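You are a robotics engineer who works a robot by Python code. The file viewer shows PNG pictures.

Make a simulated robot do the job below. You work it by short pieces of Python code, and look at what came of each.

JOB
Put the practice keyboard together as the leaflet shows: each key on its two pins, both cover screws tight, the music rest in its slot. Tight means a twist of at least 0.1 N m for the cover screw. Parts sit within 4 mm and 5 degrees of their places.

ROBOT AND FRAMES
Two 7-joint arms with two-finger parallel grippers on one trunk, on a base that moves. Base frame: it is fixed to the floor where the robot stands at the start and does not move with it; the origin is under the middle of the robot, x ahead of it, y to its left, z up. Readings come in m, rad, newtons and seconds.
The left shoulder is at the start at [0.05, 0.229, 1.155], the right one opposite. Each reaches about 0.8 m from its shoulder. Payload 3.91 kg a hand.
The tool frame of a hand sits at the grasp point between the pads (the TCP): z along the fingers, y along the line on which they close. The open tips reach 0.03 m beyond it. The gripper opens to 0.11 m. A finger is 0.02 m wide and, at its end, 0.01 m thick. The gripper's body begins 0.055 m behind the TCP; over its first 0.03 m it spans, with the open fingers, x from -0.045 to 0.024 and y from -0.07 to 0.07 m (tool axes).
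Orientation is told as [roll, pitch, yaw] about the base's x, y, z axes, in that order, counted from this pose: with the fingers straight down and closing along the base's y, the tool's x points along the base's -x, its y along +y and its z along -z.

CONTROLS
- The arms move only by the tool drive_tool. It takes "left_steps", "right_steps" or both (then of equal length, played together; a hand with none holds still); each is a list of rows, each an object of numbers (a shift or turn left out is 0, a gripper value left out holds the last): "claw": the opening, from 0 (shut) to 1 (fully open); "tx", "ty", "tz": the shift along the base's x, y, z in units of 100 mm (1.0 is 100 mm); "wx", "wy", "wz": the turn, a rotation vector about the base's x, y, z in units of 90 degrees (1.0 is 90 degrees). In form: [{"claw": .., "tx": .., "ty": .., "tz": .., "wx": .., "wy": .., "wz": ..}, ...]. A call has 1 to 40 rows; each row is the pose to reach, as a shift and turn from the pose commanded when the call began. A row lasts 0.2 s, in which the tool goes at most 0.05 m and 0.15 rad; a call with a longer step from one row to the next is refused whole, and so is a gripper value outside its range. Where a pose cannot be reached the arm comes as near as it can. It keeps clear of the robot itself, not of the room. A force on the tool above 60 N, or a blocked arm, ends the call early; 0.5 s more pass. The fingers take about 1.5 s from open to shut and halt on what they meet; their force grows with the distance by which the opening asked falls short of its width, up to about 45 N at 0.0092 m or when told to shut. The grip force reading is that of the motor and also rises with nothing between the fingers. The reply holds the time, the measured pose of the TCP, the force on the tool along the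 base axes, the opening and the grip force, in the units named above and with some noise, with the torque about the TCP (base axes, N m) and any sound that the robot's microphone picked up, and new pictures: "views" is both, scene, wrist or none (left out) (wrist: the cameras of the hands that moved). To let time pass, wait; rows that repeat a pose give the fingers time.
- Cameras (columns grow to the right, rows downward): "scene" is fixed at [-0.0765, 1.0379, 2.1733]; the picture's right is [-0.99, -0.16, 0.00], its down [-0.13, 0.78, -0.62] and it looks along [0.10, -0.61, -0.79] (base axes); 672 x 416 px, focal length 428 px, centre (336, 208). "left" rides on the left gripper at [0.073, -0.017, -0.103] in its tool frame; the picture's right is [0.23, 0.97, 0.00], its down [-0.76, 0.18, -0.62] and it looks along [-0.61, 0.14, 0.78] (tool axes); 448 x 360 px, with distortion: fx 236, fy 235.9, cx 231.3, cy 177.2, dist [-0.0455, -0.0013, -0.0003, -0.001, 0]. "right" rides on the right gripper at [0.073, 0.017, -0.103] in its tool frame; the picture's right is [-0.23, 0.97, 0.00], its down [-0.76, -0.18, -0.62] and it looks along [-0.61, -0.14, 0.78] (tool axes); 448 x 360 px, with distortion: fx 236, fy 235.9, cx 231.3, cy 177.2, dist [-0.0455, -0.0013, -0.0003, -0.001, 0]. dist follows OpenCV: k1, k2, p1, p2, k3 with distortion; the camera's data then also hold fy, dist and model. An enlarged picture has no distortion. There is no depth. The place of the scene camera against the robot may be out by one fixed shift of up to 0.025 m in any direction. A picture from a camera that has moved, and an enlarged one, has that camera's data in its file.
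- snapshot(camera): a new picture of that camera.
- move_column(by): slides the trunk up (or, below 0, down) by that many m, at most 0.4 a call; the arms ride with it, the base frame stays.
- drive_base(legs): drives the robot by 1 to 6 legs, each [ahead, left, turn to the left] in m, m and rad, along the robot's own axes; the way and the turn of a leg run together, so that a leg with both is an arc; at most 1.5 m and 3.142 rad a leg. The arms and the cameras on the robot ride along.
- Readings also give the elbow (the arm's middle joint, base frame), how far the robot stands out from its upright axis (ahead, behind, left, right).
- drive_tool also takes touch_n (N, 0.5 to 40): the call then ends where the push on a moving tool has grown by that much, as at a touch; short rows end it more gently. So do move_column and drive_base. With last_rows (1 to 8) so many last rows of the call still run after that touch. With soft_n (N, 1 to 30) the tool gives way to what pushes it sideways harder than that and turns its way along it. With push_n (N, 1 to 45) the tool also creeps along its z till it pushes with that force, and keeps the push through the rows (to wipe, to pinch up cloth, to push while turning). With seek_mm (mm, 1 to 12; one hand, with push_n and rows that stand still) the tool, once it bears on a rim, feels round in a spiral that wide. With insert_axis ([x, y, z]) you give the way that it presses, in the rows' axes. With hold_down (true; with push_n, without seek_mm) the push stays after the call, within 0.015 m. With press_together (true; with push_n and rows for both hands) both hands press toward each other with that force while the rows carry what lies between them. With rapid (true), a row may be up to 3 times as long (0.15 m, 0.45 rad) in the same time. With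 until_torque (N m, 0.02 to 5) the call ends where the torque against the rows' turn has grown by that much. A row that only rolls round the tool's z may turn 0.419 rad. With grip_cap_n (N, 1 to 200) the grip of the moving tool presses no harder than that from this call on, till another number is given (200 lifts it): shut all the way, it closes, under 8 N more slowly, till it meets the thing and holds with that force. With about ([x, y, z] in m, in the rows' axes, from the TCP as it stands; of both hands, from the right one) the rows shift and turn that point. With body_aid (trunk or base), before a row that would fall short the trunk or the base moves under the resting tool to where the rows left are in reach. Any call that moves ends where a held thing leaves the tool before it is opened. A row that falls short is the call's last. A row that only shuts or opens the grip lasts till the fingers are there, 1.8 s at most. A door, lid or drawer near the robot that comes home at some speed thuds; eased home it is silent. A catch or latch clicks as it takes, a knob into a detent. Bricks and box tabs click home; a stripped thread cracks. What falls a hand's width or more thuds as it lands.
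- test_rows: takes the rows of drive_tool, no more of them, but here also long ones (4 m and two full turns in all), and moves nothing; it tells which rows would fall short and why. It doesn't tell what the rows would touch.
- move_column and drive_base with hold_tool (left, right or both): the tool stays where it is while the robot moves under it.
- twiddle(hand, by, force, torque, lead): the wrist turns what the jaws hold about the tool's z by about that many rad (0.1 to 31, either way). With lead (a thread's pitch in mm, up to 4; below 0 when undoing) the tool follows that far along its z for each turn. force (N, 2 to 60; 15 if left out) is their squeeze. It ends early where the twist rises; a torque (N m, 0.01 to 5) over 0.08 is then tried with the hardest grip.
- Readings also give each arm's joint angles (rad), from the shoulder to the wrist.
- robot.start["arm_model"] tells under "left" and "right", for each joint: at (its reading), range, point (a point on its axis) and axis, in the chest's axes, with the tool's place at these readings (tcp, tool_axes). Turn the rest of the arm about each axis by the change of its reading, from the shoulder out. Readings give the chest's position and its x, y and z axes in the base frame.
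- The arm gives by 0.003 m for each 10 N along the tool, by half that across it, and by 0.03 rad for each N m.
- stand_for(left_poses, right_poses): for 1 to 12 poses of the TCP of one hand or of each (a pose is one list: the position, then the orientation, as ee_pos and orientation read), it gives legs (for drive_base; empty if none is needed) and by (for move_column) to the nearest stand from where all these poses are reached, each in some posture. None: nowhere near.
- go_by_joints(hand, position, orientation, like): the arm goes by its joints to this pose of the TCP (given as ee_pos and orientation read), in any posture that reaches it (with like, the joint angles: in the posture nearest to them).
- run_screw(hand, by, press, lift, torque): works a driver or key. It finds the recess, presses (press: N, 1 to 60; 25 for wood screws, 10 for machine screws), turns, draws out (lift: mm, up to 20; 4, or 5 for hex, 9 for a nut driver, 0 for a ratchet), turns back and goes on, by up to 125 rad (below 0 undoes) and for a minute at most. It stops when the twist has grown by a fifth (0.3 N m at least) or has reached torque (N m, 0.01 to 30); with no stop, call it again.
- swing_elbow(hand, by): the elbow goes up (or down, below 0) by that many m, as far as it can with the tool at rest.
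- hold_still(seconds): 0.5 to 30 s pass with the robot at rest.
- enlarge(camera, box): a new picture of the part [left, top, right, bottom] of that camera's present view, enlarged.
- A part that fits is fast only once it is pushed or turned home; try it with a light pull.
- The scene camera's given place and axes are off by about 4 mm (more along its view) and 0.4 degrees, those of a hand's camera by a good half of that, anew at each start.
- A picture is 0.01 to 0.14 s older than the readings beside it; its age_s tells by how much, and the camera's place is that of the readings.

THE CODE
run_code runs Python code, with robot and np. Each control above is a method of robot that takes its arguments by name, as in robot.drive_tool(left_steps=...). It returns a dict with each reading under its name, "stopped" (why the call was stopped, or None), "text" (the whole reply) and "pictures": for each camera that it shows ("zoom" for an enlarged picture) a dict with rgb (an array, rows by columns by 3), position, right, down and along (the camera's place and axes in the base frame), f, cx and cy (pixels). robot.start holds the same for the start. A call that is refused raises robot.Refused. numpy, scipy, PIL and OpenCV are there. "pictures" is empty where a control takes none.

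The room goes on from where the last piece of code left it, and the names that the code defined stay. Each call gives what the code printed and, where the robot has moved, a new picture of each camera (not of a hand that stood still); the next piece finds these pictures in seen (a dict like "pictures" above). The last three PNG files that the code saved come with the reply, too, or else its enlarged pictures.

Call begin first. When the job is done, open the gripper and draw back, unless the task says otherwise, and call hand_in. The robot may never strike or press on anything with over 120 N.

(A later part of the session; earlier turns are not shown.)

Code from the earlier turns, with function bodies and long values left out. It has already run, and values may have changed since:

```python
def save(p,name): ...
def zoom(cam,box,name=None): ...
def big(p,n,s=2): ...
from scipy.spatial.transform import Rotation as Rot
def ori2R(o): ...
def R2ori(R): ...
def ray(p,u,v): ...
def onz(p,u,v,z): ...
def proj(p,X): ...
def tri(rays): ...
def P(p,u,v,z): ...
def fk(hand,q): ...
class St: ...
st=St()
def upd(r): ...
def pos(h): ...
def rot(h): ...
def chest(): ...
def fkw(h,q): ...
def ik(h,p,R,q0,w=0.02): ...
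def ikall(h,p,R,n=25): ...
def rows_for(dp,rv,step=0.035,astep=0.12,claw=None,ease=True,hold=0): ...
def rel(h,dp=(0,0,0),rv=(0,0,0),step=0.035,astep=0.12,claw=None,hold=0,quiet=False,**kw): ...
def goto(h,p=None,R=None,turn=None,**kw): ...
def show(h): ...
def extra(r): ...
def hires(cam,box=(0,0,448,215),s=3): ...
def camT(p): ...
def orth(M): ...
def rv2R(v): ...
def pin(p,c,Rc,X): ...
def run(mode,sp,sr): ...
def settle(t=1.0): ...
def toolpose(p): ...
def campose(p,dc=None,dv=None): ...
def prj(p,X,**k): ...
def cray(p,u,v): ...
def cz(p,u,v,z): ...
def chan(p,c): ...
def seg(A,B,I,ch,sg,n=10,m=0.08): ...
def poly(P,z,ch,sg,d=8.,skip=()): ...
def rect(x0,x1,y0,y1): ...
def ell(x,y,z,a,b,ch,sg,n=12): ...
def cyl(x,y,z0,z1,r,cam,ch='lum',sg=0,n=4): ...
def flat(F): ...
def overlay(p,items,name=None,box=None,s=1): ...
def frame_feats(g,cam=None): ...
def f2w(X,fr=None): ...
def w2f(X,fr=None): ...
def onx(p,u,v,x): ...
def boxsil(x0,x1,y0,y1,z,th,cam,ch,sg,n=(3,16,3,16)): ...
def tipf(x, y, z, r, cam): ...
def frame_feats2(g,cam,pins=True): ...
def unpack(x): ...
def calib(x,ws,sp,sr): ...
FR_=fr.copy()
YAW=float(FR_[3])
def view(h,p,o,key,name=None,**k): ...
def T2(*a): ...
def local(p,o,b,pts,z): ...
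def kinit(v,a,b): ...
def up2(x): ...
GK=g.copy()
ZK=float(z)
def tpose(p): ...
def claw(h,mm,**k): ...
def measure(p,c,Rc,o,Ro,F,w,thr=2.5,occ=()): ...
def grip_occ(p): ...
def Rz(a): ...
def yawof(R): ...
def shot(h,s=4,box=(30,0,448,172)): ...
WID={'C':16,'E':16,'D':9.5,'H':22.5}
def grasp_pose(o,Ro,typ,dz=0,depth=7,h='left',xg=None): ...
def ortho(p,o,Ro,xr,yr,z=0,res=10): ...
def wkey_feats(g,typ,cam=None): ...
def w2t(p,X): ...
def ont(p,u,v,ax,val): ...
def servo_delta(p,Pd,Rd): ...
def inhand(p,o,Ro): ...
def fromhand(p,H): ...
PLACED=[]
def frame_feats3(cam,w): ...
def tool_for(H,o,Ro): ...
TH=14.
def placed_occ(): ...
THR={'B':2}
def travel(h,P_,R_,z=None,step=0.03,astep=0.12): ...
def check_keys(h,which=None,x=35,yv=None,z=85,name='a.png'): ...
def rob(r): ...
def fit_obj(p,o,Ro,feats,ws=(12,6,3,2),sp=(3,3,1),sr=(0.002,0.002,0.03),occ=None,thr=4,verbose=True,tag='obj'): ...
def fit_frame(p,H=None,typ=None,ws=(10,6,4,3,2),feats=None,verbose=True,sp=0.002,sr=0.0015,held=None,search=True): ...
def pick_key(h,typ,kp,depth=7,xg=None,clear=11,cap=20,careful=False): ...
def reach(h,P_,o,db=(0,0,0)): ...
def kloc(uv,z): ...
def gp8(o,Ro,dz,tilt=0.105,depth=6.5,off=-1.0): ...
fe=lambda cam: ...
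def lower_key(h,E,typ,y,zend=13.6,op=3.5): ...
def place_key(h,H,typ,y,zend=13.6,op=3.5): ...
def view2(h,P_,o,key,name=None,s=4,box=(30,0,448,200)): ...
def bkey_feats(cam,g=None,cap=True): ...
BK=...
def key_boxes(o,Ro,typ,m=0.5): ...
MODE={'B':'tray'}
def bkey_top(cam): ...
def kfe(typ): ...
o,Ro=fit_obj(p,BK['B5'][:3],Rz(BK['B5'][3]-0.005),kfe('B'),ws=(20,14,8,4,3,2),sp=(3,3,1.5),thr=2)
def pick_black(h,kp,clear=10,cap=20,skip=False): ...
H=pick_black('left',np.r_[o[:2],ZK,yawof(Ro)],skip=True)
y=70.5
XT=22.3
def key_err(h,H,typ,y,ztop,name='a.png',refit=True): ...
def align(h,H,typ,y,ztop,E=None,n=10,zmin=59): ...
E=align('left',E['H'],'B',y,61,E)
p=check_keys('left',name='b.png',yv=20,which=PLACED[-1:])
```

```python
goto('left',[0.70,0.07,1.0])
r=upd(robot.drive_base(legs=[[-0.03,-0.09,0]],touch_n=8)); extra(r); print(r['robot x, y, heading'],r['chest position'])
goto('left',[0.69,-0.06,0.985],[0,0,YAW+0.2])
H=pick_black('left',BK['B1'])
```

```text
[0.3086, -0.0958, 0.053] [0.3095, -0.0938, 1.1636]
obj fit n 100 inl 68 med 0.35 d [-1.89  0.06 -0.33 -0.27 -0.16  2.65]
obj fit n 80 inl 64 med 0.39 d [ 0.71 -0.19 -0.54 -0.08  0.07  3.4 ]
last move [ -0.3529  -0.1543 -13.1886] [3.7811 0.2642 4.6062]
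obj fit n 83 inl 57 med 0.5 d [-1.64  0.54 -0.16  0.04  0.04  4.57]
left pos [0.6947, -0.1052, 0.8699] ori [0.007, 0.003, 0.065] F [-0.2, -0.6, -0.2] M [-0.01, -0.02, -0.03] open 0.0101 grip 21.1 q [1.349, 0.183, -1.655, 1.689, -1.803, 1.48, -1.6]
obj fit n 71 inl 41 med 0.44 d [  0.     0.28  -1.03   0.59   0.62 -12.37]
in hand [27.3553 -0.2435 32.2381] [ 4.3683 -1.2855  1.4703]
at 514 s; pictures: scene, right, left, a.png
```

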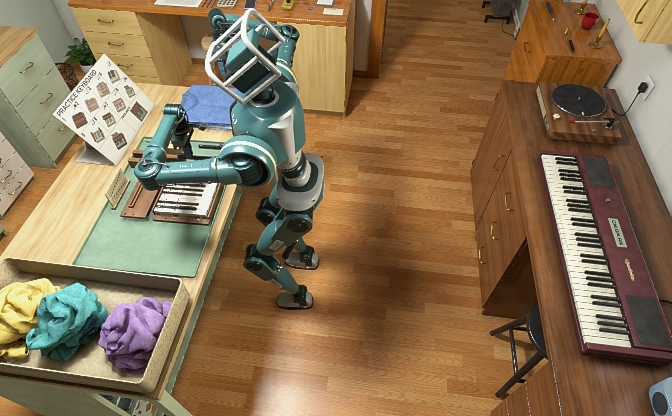

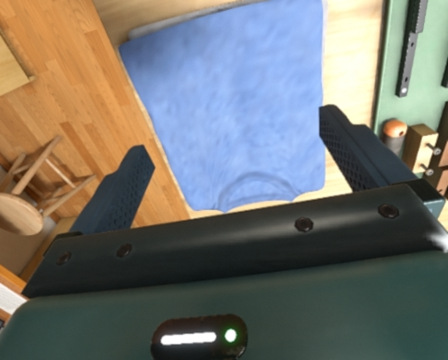

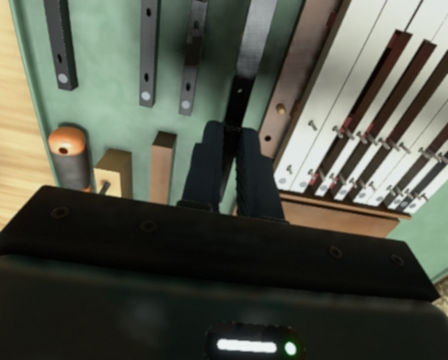

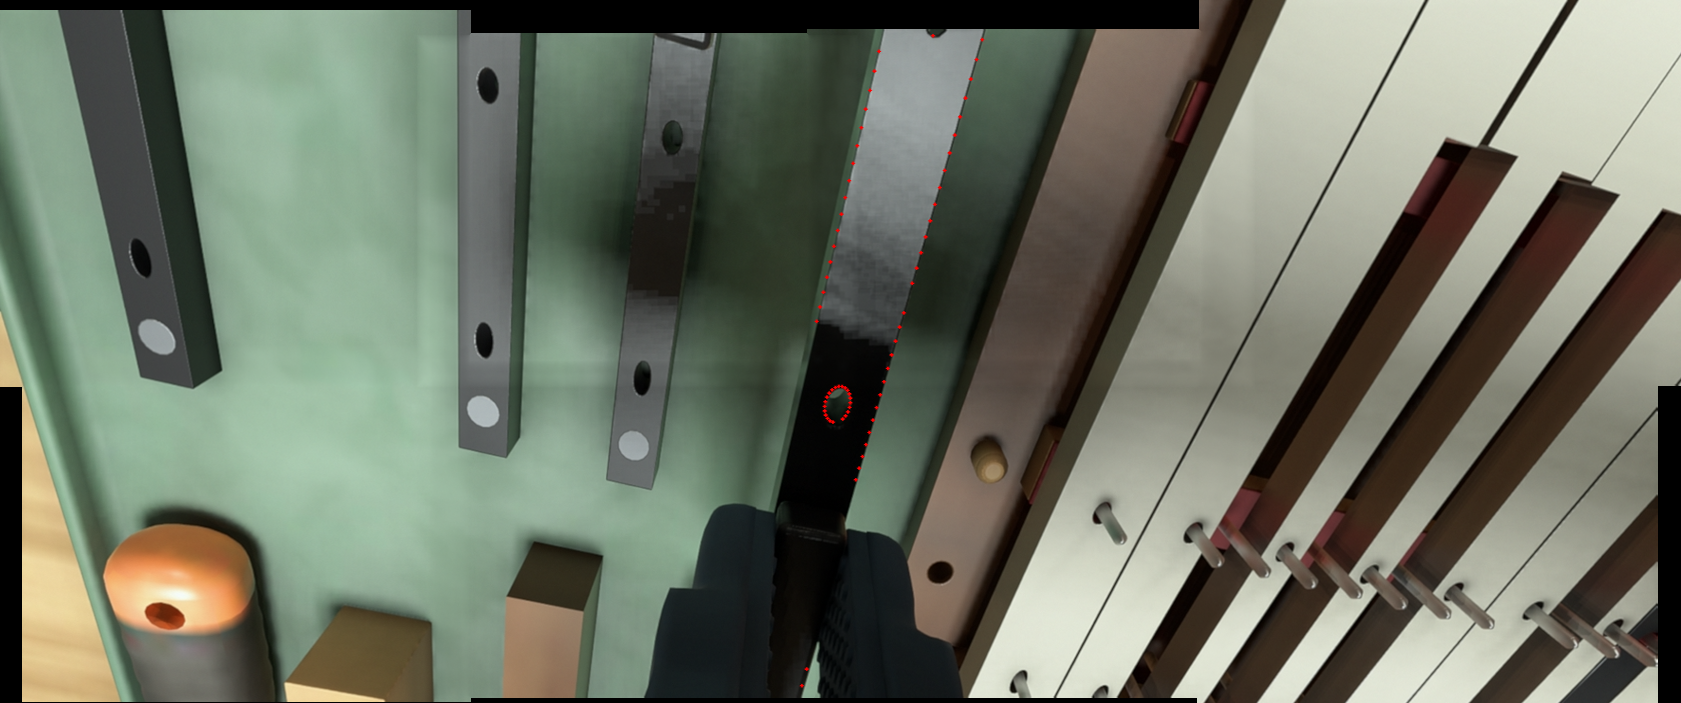

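```python
def place_black(h,H,y,zend=13.8,op=4):
    MODE['B']='keys'
    travel(h,*tool_for(H,f2w([22,y,69]),Rz(FR_[3])),step=0.025,astep=0.1)
    p=shot(h); o,Ro=fit_obj(p,*fromhand(p,H),kfe('B'),ws=(8,5,3,2),sp=(1,1,0.4),sr=(0.002,0.003,0.01),thr=2); H=inhand(p,o,Ro); print('in hand',H[0]*1000,Rot.from_matrix(H[1]@np.diag([1,-1,-1])).as_rotvec()*1000)
    E=align(h,H,'B',y,61); st.E=E; assert E['ok']
    lower_key(h,E,'B',y,zend,op)
goto('left',[0.68,-0.02,0.985]); goto('left',[0.68,0.0,0.985],[0,0,YAW+np.pi],astep=0.1); show('left')
place_black('left',H,0.0); p=check_keys('left',name='b.png',yv=-50,which=PLACED[-1:])
```

```text
left pos [0.6807, 0.0001, 0.9833] ori [0.006, 0.003, -3.079] F [0.1, 0.3, -0.1] M [0.01, 0.04, -0.02] open 0.0101 grip 21.6 q [1.524, 0.545, -1.478, 2.023, -1.58, 1.644, 1.491]
obj fit n 85 inl 63 med 0.28 d [-0.2  -0.13  0.7   0.04  0.58  2.05]
in hand [27.1598 -0.1097 31.5403] [ 4.4085 -1.8623 -0.5851]
fq 152 211 bal [-1.3   1.35 56.15] guide dy 1.79 rot [0.8 1.4 8.9] slip [ 0.01 -0.   -0.02] F [0.5, 0.2, -0.6]
fq 163 213 bal [ 0.01 -0.51 54.01] guide dy -0.06 rot [0.8 1.7 8.9] slip [ 0.02 -0.   -0.02] F [-0.3, -0.4, -0.1]
fq 160 218 bal [-0.1   0.28 51.41] guide dy 0.30 rot [1.  1.7 0.3] slip [-0.01  0.   -0.02] F [0.4, -0.1, 0.1]
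fq 155 215 bal [-0.06 -0.3  48.64] guide dy -0.29 rot [0.8 2.2 0.1] slip [ 0.01 -0.01 -0.02] F [-0.5, 0.3, -1.0]
fq 154 219 bal [-0.08 -0.26 46.55] guide dy -0.25 rot [0.9 2.  0.3] slip [ 0.01 -0.   -0.02] F [-0.9, 0.2, -1.4]
fq 159 221 bal [-0.05 -0.21 40.11] guide dy -0.19 rot [0.8 2.4 0.3] slip [ 0.   -0.   -0.02] F [-0.2, -0.6, -1.5]
fq 154 226 bal [ 0.74  0.19 33.33] guide dy 0.22 rot [1.  2.5 0.5] slip [-0.   -0.   -0.02] F [-0.6, 0.4, 0.1]
fq 133 210 bal [ 0.28 -0.14 13.64] guide dy 0.05 rot [0.7 2.  3.9] slip [0.1  0.07 0.04] F [-0.5, -0.4, -1.1]
frame fit n 235 inl 143 med 0.45 dv [ 0.33 -0.33  0.4  -0.06  1.19  0.22]
B 0.0 top of hole [ 0.61  0.02 26.64] rot [-4.9  9.   4.8] 97
at 541 s; pictures: scene, left, a.png, b.png
```

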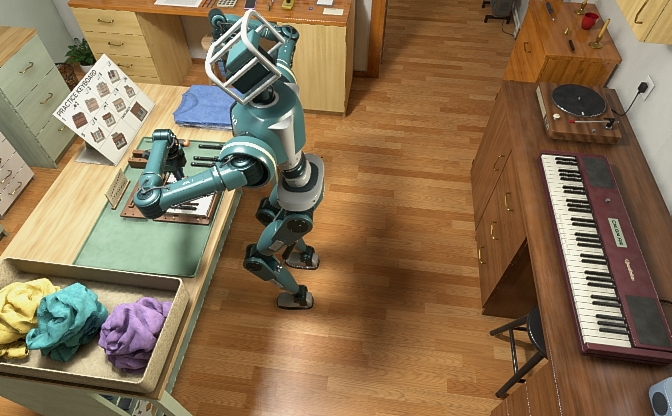

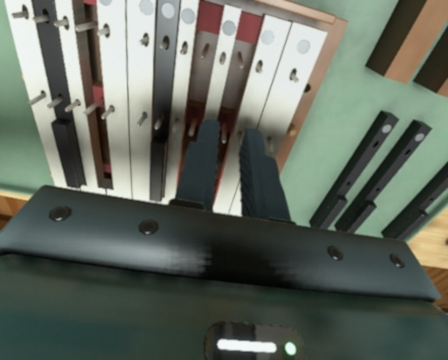

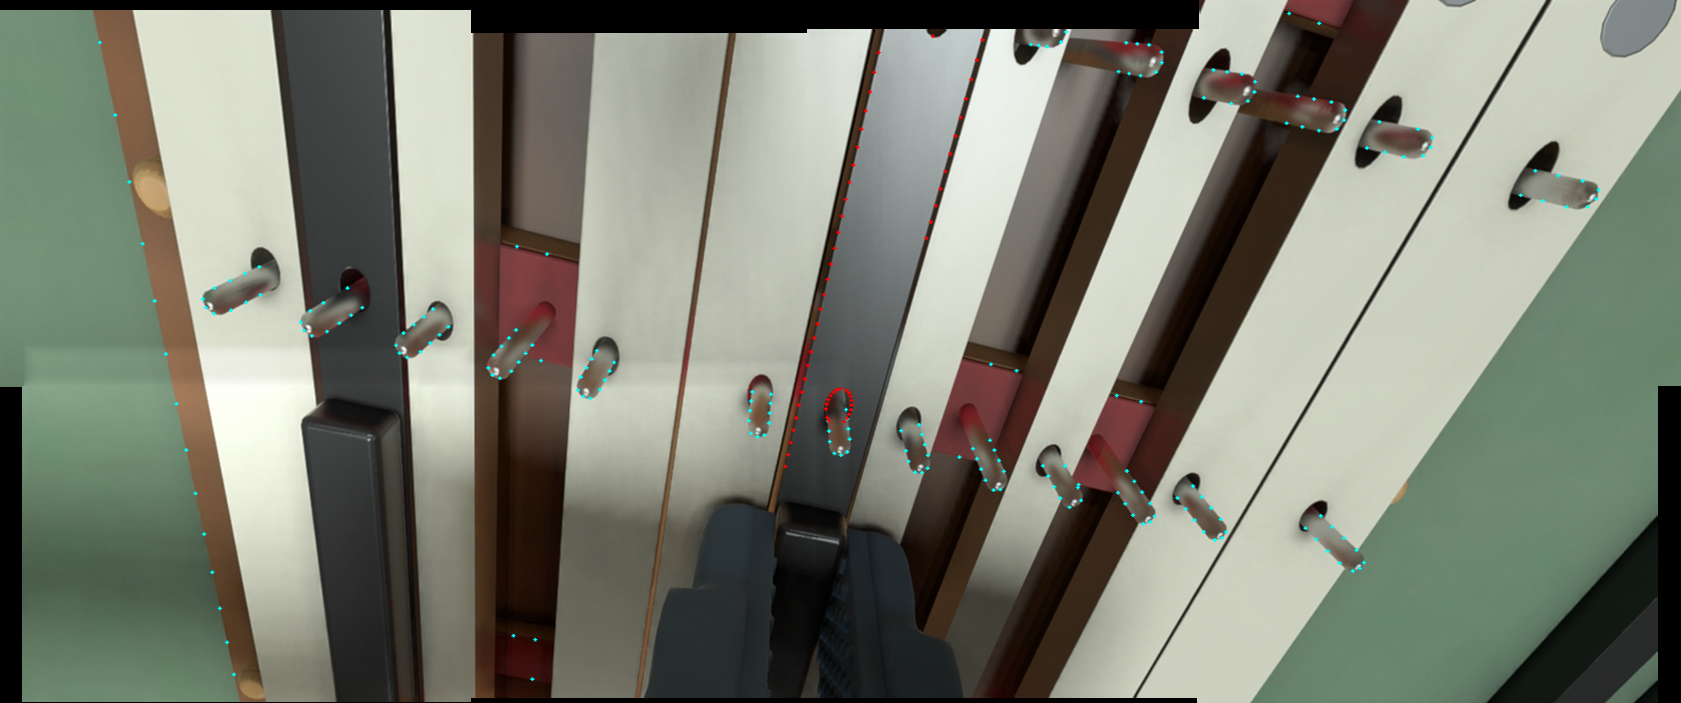

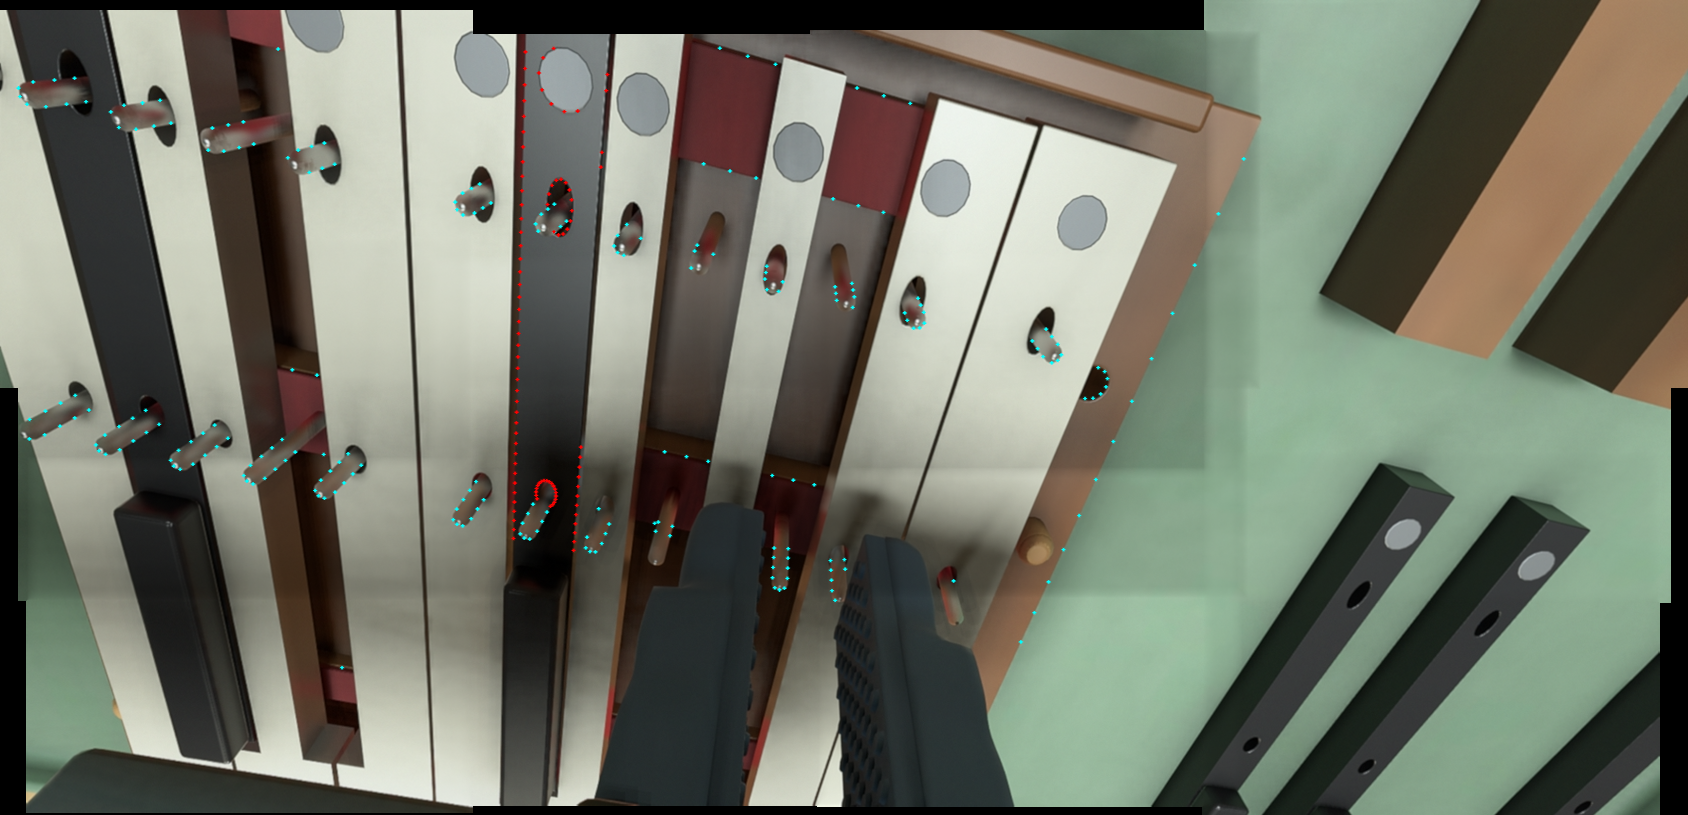

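```python
H=pick_black('left',BK['B2'])
place_black('left',H,-47.0); p=check_keys('left',name='b.png',yv=-90,which=PLACED[-1:])
```

```text
obj fit n 99 inl 76 med 0.35 d [ 0.82  0.16 -0.07  0.44  0.68  4.89]
obj fit n 84 inl 57 med 0.46 d [-1.14  0.37 -0.95  0.49  0.29 -0.9 ]
last move [  0.1915   0.336  -13.3208] [-2.7209  2.4876 -3.9503]
obj fit n 76 inl 58 med 0.42 d [ 0.34 -1.36 -1.92  0.26  0.25 -1.38]
left pos [0.621, -0.147, 0.8688] ori [-0.001, 0.001, -3.085] F [0.9, 0.4, -0.5] M [0.01, 0.0, 0.02] open 0.0101 grip 19.4 q [1.332, 0.063, -1.688, 1.819, -1.834, 1.506, 1.785]
obj fit n 83 inl 70 med 0.32 d [-0.44 -0.09 -0.92  0.61  1.92 -1.05]
in hand [27.5974  0.0563 32.7641] [-1.2281 -5.4619 -3.2813]
obj fit n 80 inl 55 med 0.2 d [ 0.17  0.02  0.96 -0.08 -0.11 -1.61]
in hand [27.7718  0.0377 31.8085] [-1.3087 -5.3518 -1.6704]
fq 135 173 bal [-0.84  1.24 54.71] guide dy 1.62 rot [ 0.2 -2.5  7.5] slip [ 0.02 -0.01 -0.04] F [-0.3, 0.2, -0.6]
fq 132 174 bal [ 0.35  0.1  52.86] guide dy 0.02 rot [  1.  -10.5  -1.6] slip [ 0.02 -0.01 -0.03] F [-0.7, 0.3, -0.5]
fq 136 176 bal [ 0.19  0.2  49.88] guide dy 0.12 rot [ 0.1 -1.3 -1.5] slip [ 0.    0.   -0.03] F [0.3, -1.3, -0.1]
fq 137 173 bal [ 0.17  0.22 47.79] guide dy 0.14 rot [-0.1 -0.9 -1.6] slip [ 0.    0.   -0.02] F [-0.3, 0.3, -0.6]
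fq 118 158 bal [-0.41  0.01 40.6 ] guide dy -0.09 rot [ 0.1 -1.  -1.9] slip [ 0.01 -0.01 -0.03] F [-0.6, -0.9, 0.1]
fq 114 152 bal [-0.7  -0.1  33.43] guide dy -0.21 rot [ 0.3 -0.7 -2.2] slip [ 0.01 -0.01 -0.03] F [-0.1, -0.2, 0.2]
fq 104 150 bal [-0.28 -0.14 13.17] guide dy 0.01 rot [ 0.2 -1.1  2.9] slip [0.26 0.02 0.05] F [0.2, -0.1, -0.2]
frame fit n 182 inl 116 med 0.48 dv [ 0.42  0.35 -0.88  1.19  1.   -0.22]
B -47.0 top of hole [ 0.17  0.22 26.34] rot [-11.4  16.7   5.1] 119
at 574 s; pictures: scene, left, a.png, b.png
```

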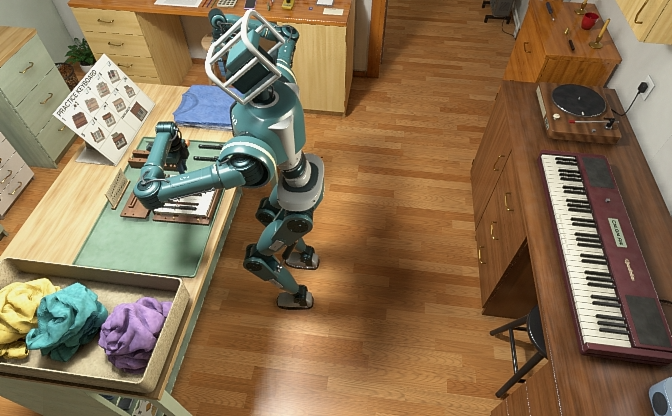

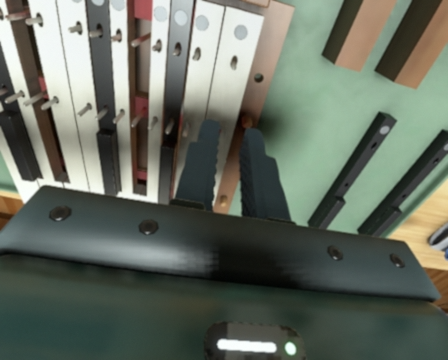

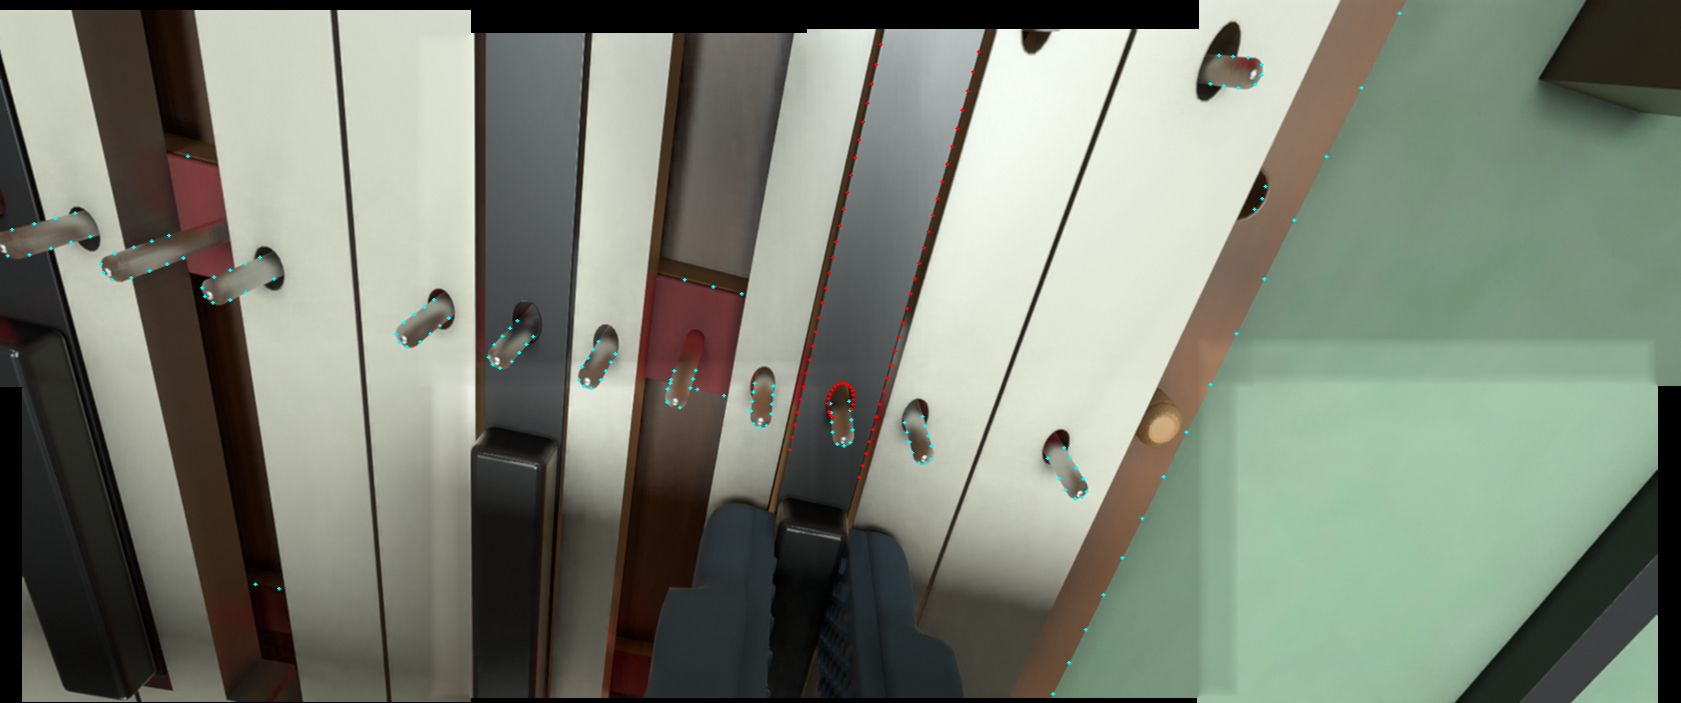

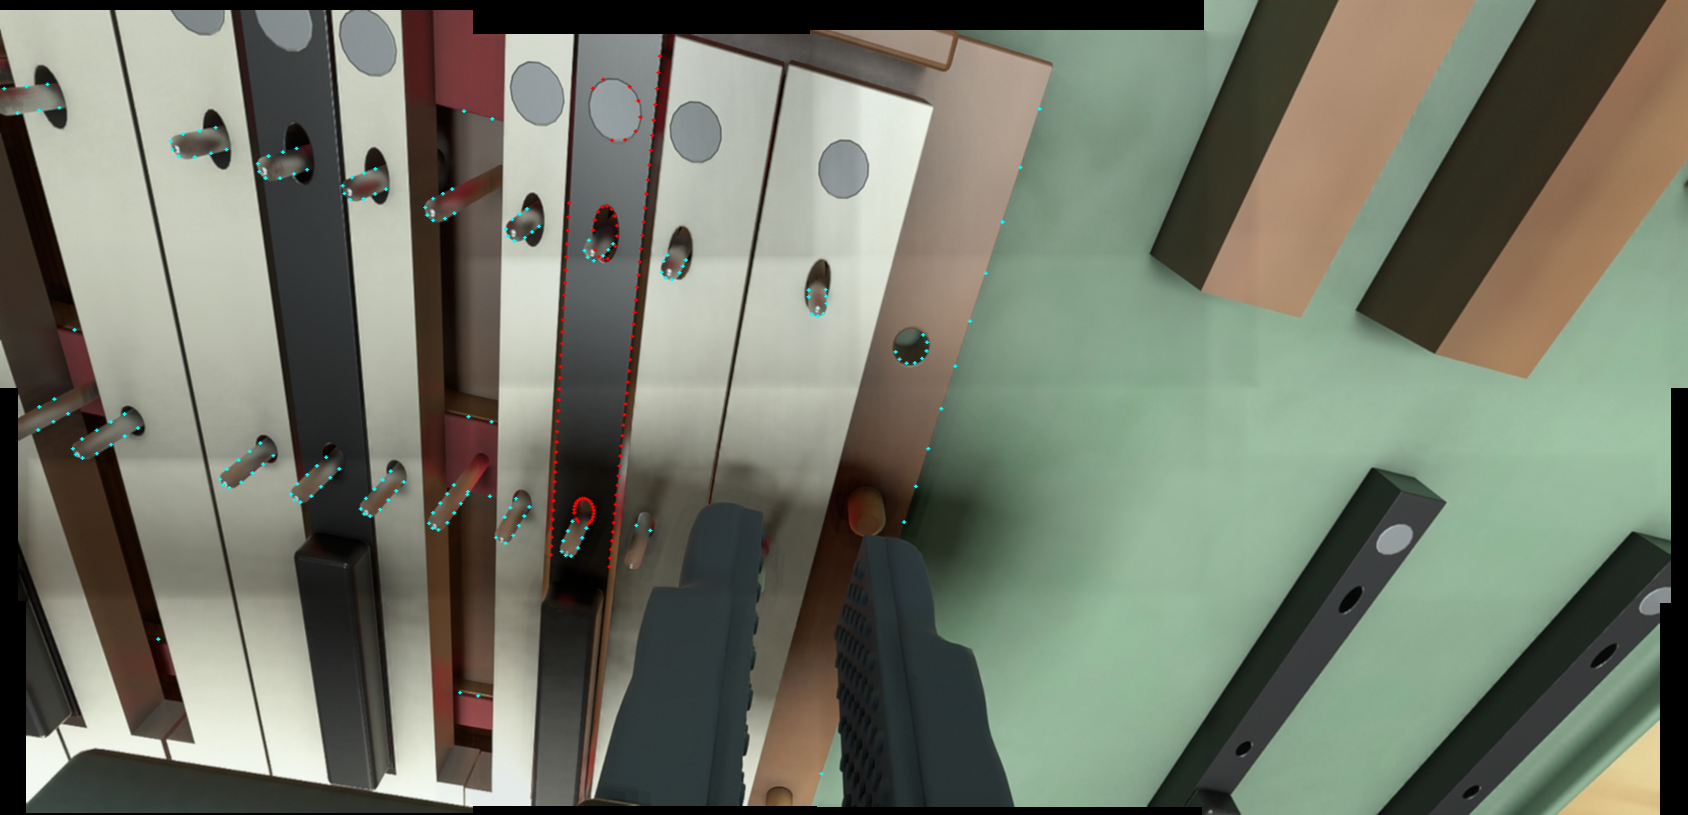

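```python
def lanes(p,pairs):
    for (t1,y1),(t2,y2) in pairs:
        e=[]
        for t,yy,s in ((t1,y1,-1),(t2,y2,1)):
            o,Ro=fit_obj(p,f2w([22,yy,27]),Rz(FR_[3]),kfe(t),ws=(5,3,2),sp=(1,0.6,0.3),sr=(0.004,0.002,0.01),verbose=False,occ=grip_occ(p)+[b for tt,y_ in PLACED if tt=='B' for b in key_boxes(f2w([22,y_,27]),Rz(FR_[3]),'B')[1:]])
            e.append([w2f(o+Ro@np.array([x,s*4.75,0])/1000)[1]-(y1+y2)/2 for x in (-80,0,78)])
        print((y1+y2)/2,np.round(e,2))
p=check_keys('left',which=PLACED[-1:],x=-15,yv=5,z=110,name='b.png')
lanes(p,[(('D',-11.75),('D',-35.25)),(('D',58.75),('E',35.25))])
H=pick_black('left',BK['B3'])
```

```text
frame fit n 206 inl 166 med 0.28 dv [ 0.54  0.68 -1.51  0.78  0.82  0.56]
B -47.0 top of hole [ 0.31  0.05 26.71] rot [19.7  2.5 -1.4] 91
-23.5 [[ 7.09  7.25  7.4 ]
 [-6.25 -6.73 -7.19]]
47.0 [[ 7.07  7.27  7.46]
 [-7.14 -6.96 -6.79]]
obj fit n 99 inl 84 med 0.33 d [ 0.03  0.7  -0.12  0.49  0.59  4.31]
obj fit n 83 inl 53 med 0.54 d [ 0.07  0.53 -1.23  0.43  0.26  1.13]
last move [  0.3887  -0.0725 -12.4812] [3.5292 0.4104 5.8055]
obj fit n 76 inl 69 med 0.23 d [-0.66 -1.18 -1.29  0.2   0.06 -1.31]
left pos [0.6246, -0.1825, 0.8706] ori [-0.002, -0.003, -3.081] F [0.8, -1.1, -0.4] M [0.03, -0.02, -0.01] open 0.0105 grip 20.9 q [1.344, -0.054, -1.691, 1.693, -1.806, 1.494, 1.782]
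obj fit n 84 inl 74 med 0.21 d [-0.13 -0.03 -0.58  0.36  1.16  1.44]
in hand [27.4709  0.2587 33.422 ] [-0.4588  2.2779 -0.4369]
at 590 s; pictures: scene, left, b.png, a.png
```

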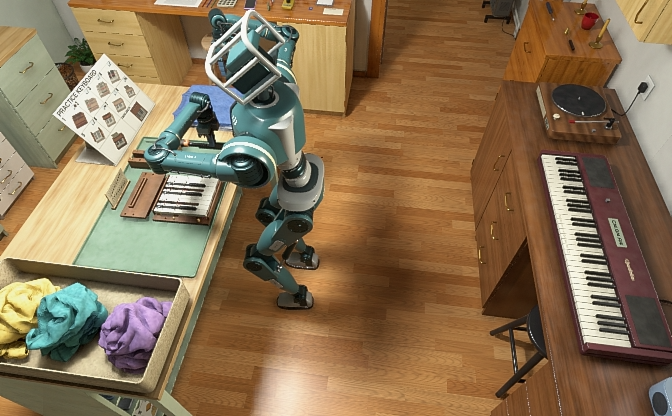

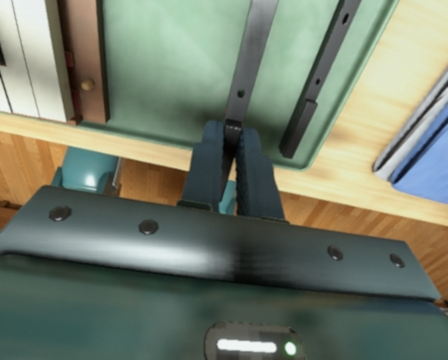

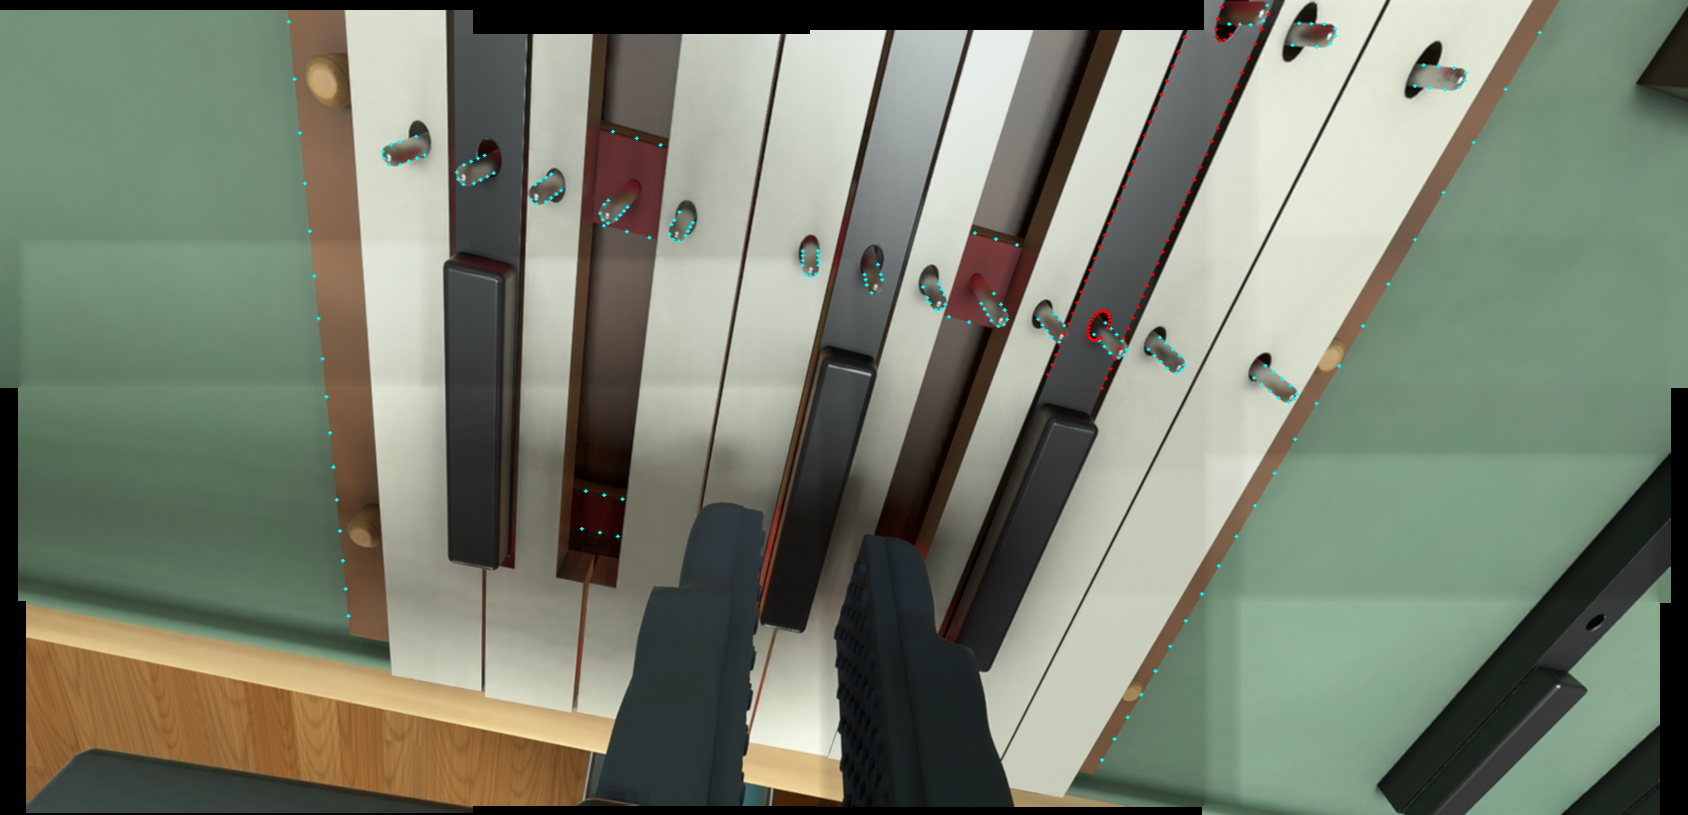

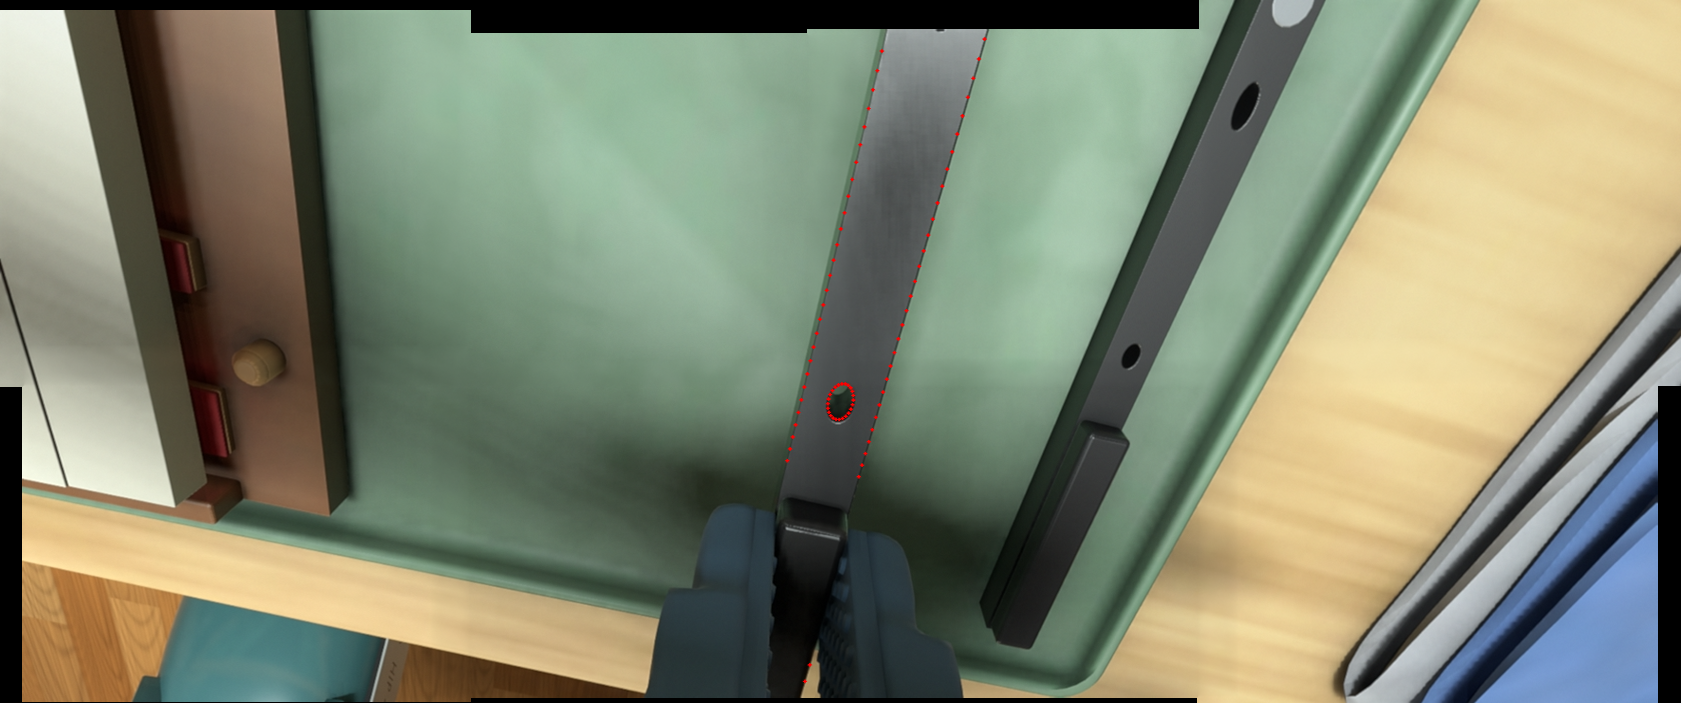

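```python
h='left'; y=-23.5; MODE['B']='keys'
travel(h,*tool_for(H,f2w([22,y,69]),Rz(FR_[3]-0.002)),step=0.025,astep=0.1)
p=shot(h); o,Ro=fit_obj(p,*fromhand(p,H),kfe('B'),ws=(8,5,3,2),sp=(1,1,0.4),sr=(0.002,0.003,0.01),thr=2); H=inhand(p,o,Ro); print('in hand',H[0]*1000,Rot.from_matrix(H[1]@np.diag([1,-1,-1])).as_rotvec()*1000)
E=align(h,H,'B',y+0.2,61); print(E['ok'],'nose',E['a'][1]+0.2-80*E['e'][2])
```

```text
obj fit n 82 inl 59 med 0.3 d [ 0.16  0.15  1.4  -0.13  0.04 -1.29]
in hand [27.6315  0.1117 32.0244] [-0.5832  2.2344  0.8525]
fq 148 190 bal [ 0.23  1.23 57.41] guide dy 0.90 rot [ 0.6 -6.9 -6.6] slip [ 0.02 -0.02 -0.05] F [0.3, -0.8, -0.5]
fq 142 180 bal [-0.56 -0.43 54.78] guide dy -0.77 rot [ 0.7 -6.5 -6.8] slip [ 0.03 -0.03 -0.05] F [0.8, -0.1, 0.1]
fq 147 182 bal [ 0.4  -0.09 52.7 ] guide dy 0.02 rot [ 0.5 -5.8  2.2] slip [-0.01 -0.01 -0.04] F [-0.4, 1.0, 0.2]
fq 146 185 bal [ 0.42 -0.13 50.12] guide dy 0.01 rot [ 0.6 -6.1  2.6] slip [ 0.04 -0.   -0.03] F [-0.2, 0.3, -0.6]
fq 138 178 bal [-0.13 -0.21 47.51] guide dy -0.07 rot [ 0.5 -5.9  2.8] slip [ 0.   -0.01 -0.03] F [-1.1, 0.2, -0.3]
True nose -0.23281401425740944
at 599 s; pictures: scene, left, a.png
```

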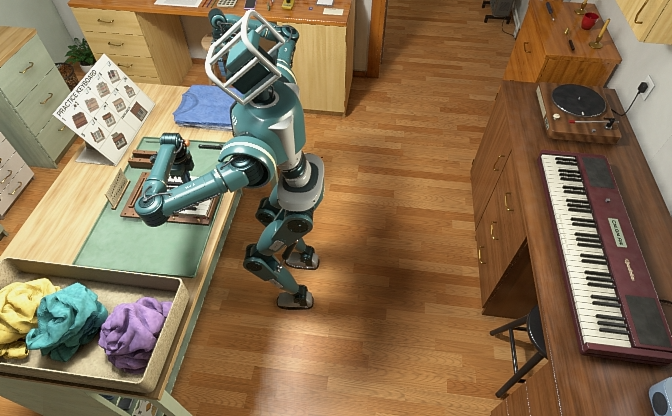

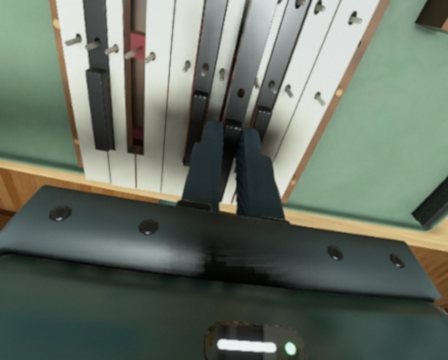

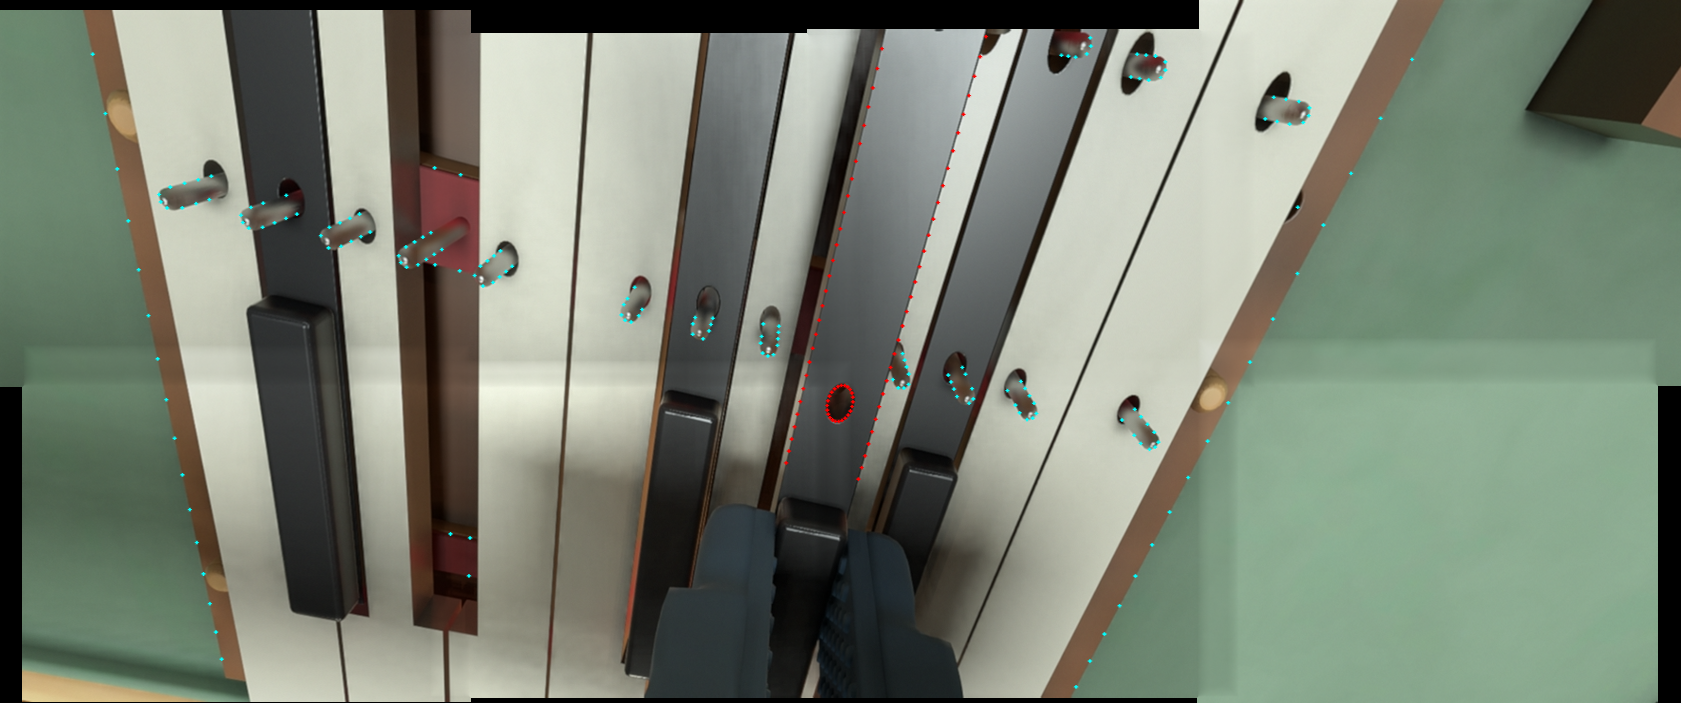

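```python
H=E['H']
rel(h,[0,0.0003,-0.001],[0,0,-0.007],step=0.003)
for i in range(7):
    E=key_err(h,H,'B',y,61); nose=E['a'][1]-80*E['e'][2]; print('nose',round(nose,2))
    good=(-0.05<nose<0.95) and abs(E['a'][1])<0.48 and abs(E['gy'])<0.55 and abs(E['a'][0])<0.7
    if good: break
    rel(h,Rz(FR_[3])@np.array([-E['a'][0]*0.7,(0.25-E['a'][1])*0.7,max(45-E['a'][2],-0.7)])/1000,[0,0,-0.004 if E['e'][2]>0 else 0],step=0.003)
assert good
lower_key(h,E,'B',y,zend=21.0,op=4); p=check_keys('left',name='b.png',yv=-70,x=10,z=95,which=PLACED[-1:])
```

```text
fq 139 177 bal [-0.27  0.76 46.41] guide dy 0.46 rot [ 0.5 -5.5 -5.9] slip [-0.   -0.01 -0.02] F [0.2, -0.3, -0.7]
nose 1.23
fq 137 178 bal [-0.16  0.74 46.36] guide dy 0.45 rot [ 0.5 -6.  -5.8] slip [ 0.01 -0.02 -0.02] F [-0.5, 0.3, 0.4]
nose 1.21
fq 138 174 bal [-0.16 -0.24 45.21] guide dy -0.52 rot [ 0.5 -5.4 -5.7] slip [ 0.   -0.02 -0.02] F [0.1, 0.7, -0.3]
nose 0.21
fq 139 177 bal [-0.07 -0.21 40.57] guide dy -0.48 rot [ 0.4 -5.2 -5.5] slip [ 0.01 -0.01 -0.02] F [-1.1, -0.2, 0.2]
fq 136 178 bal [-0.18 -0.13 33.31] guide dy -0.40 rot [ 0.4 -5.2 -5.4] slip [-0.01 -0.02 -0.02] F [0.8, 1.2, -0.8]
fq 127 178 bal [ 0.11 -0.   21.29] guide dy -0.23 rot [ 0.3 -5.5 -4.7] slip [ 0.3  -0.01 -0.02] F [-0.5, -0.7, -0.1]
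frame fit n 174 inl 113 med 0.44 dv [ 0.44 -0.85  0.35  0.91 -0.41  1.13]
B -23.5 top of hole [ 1.73 -0.67 31.38] rot [  6.7  -3.5 -20.6] 59
at 613 s; pictures: scene, left, a.png, b.png
```

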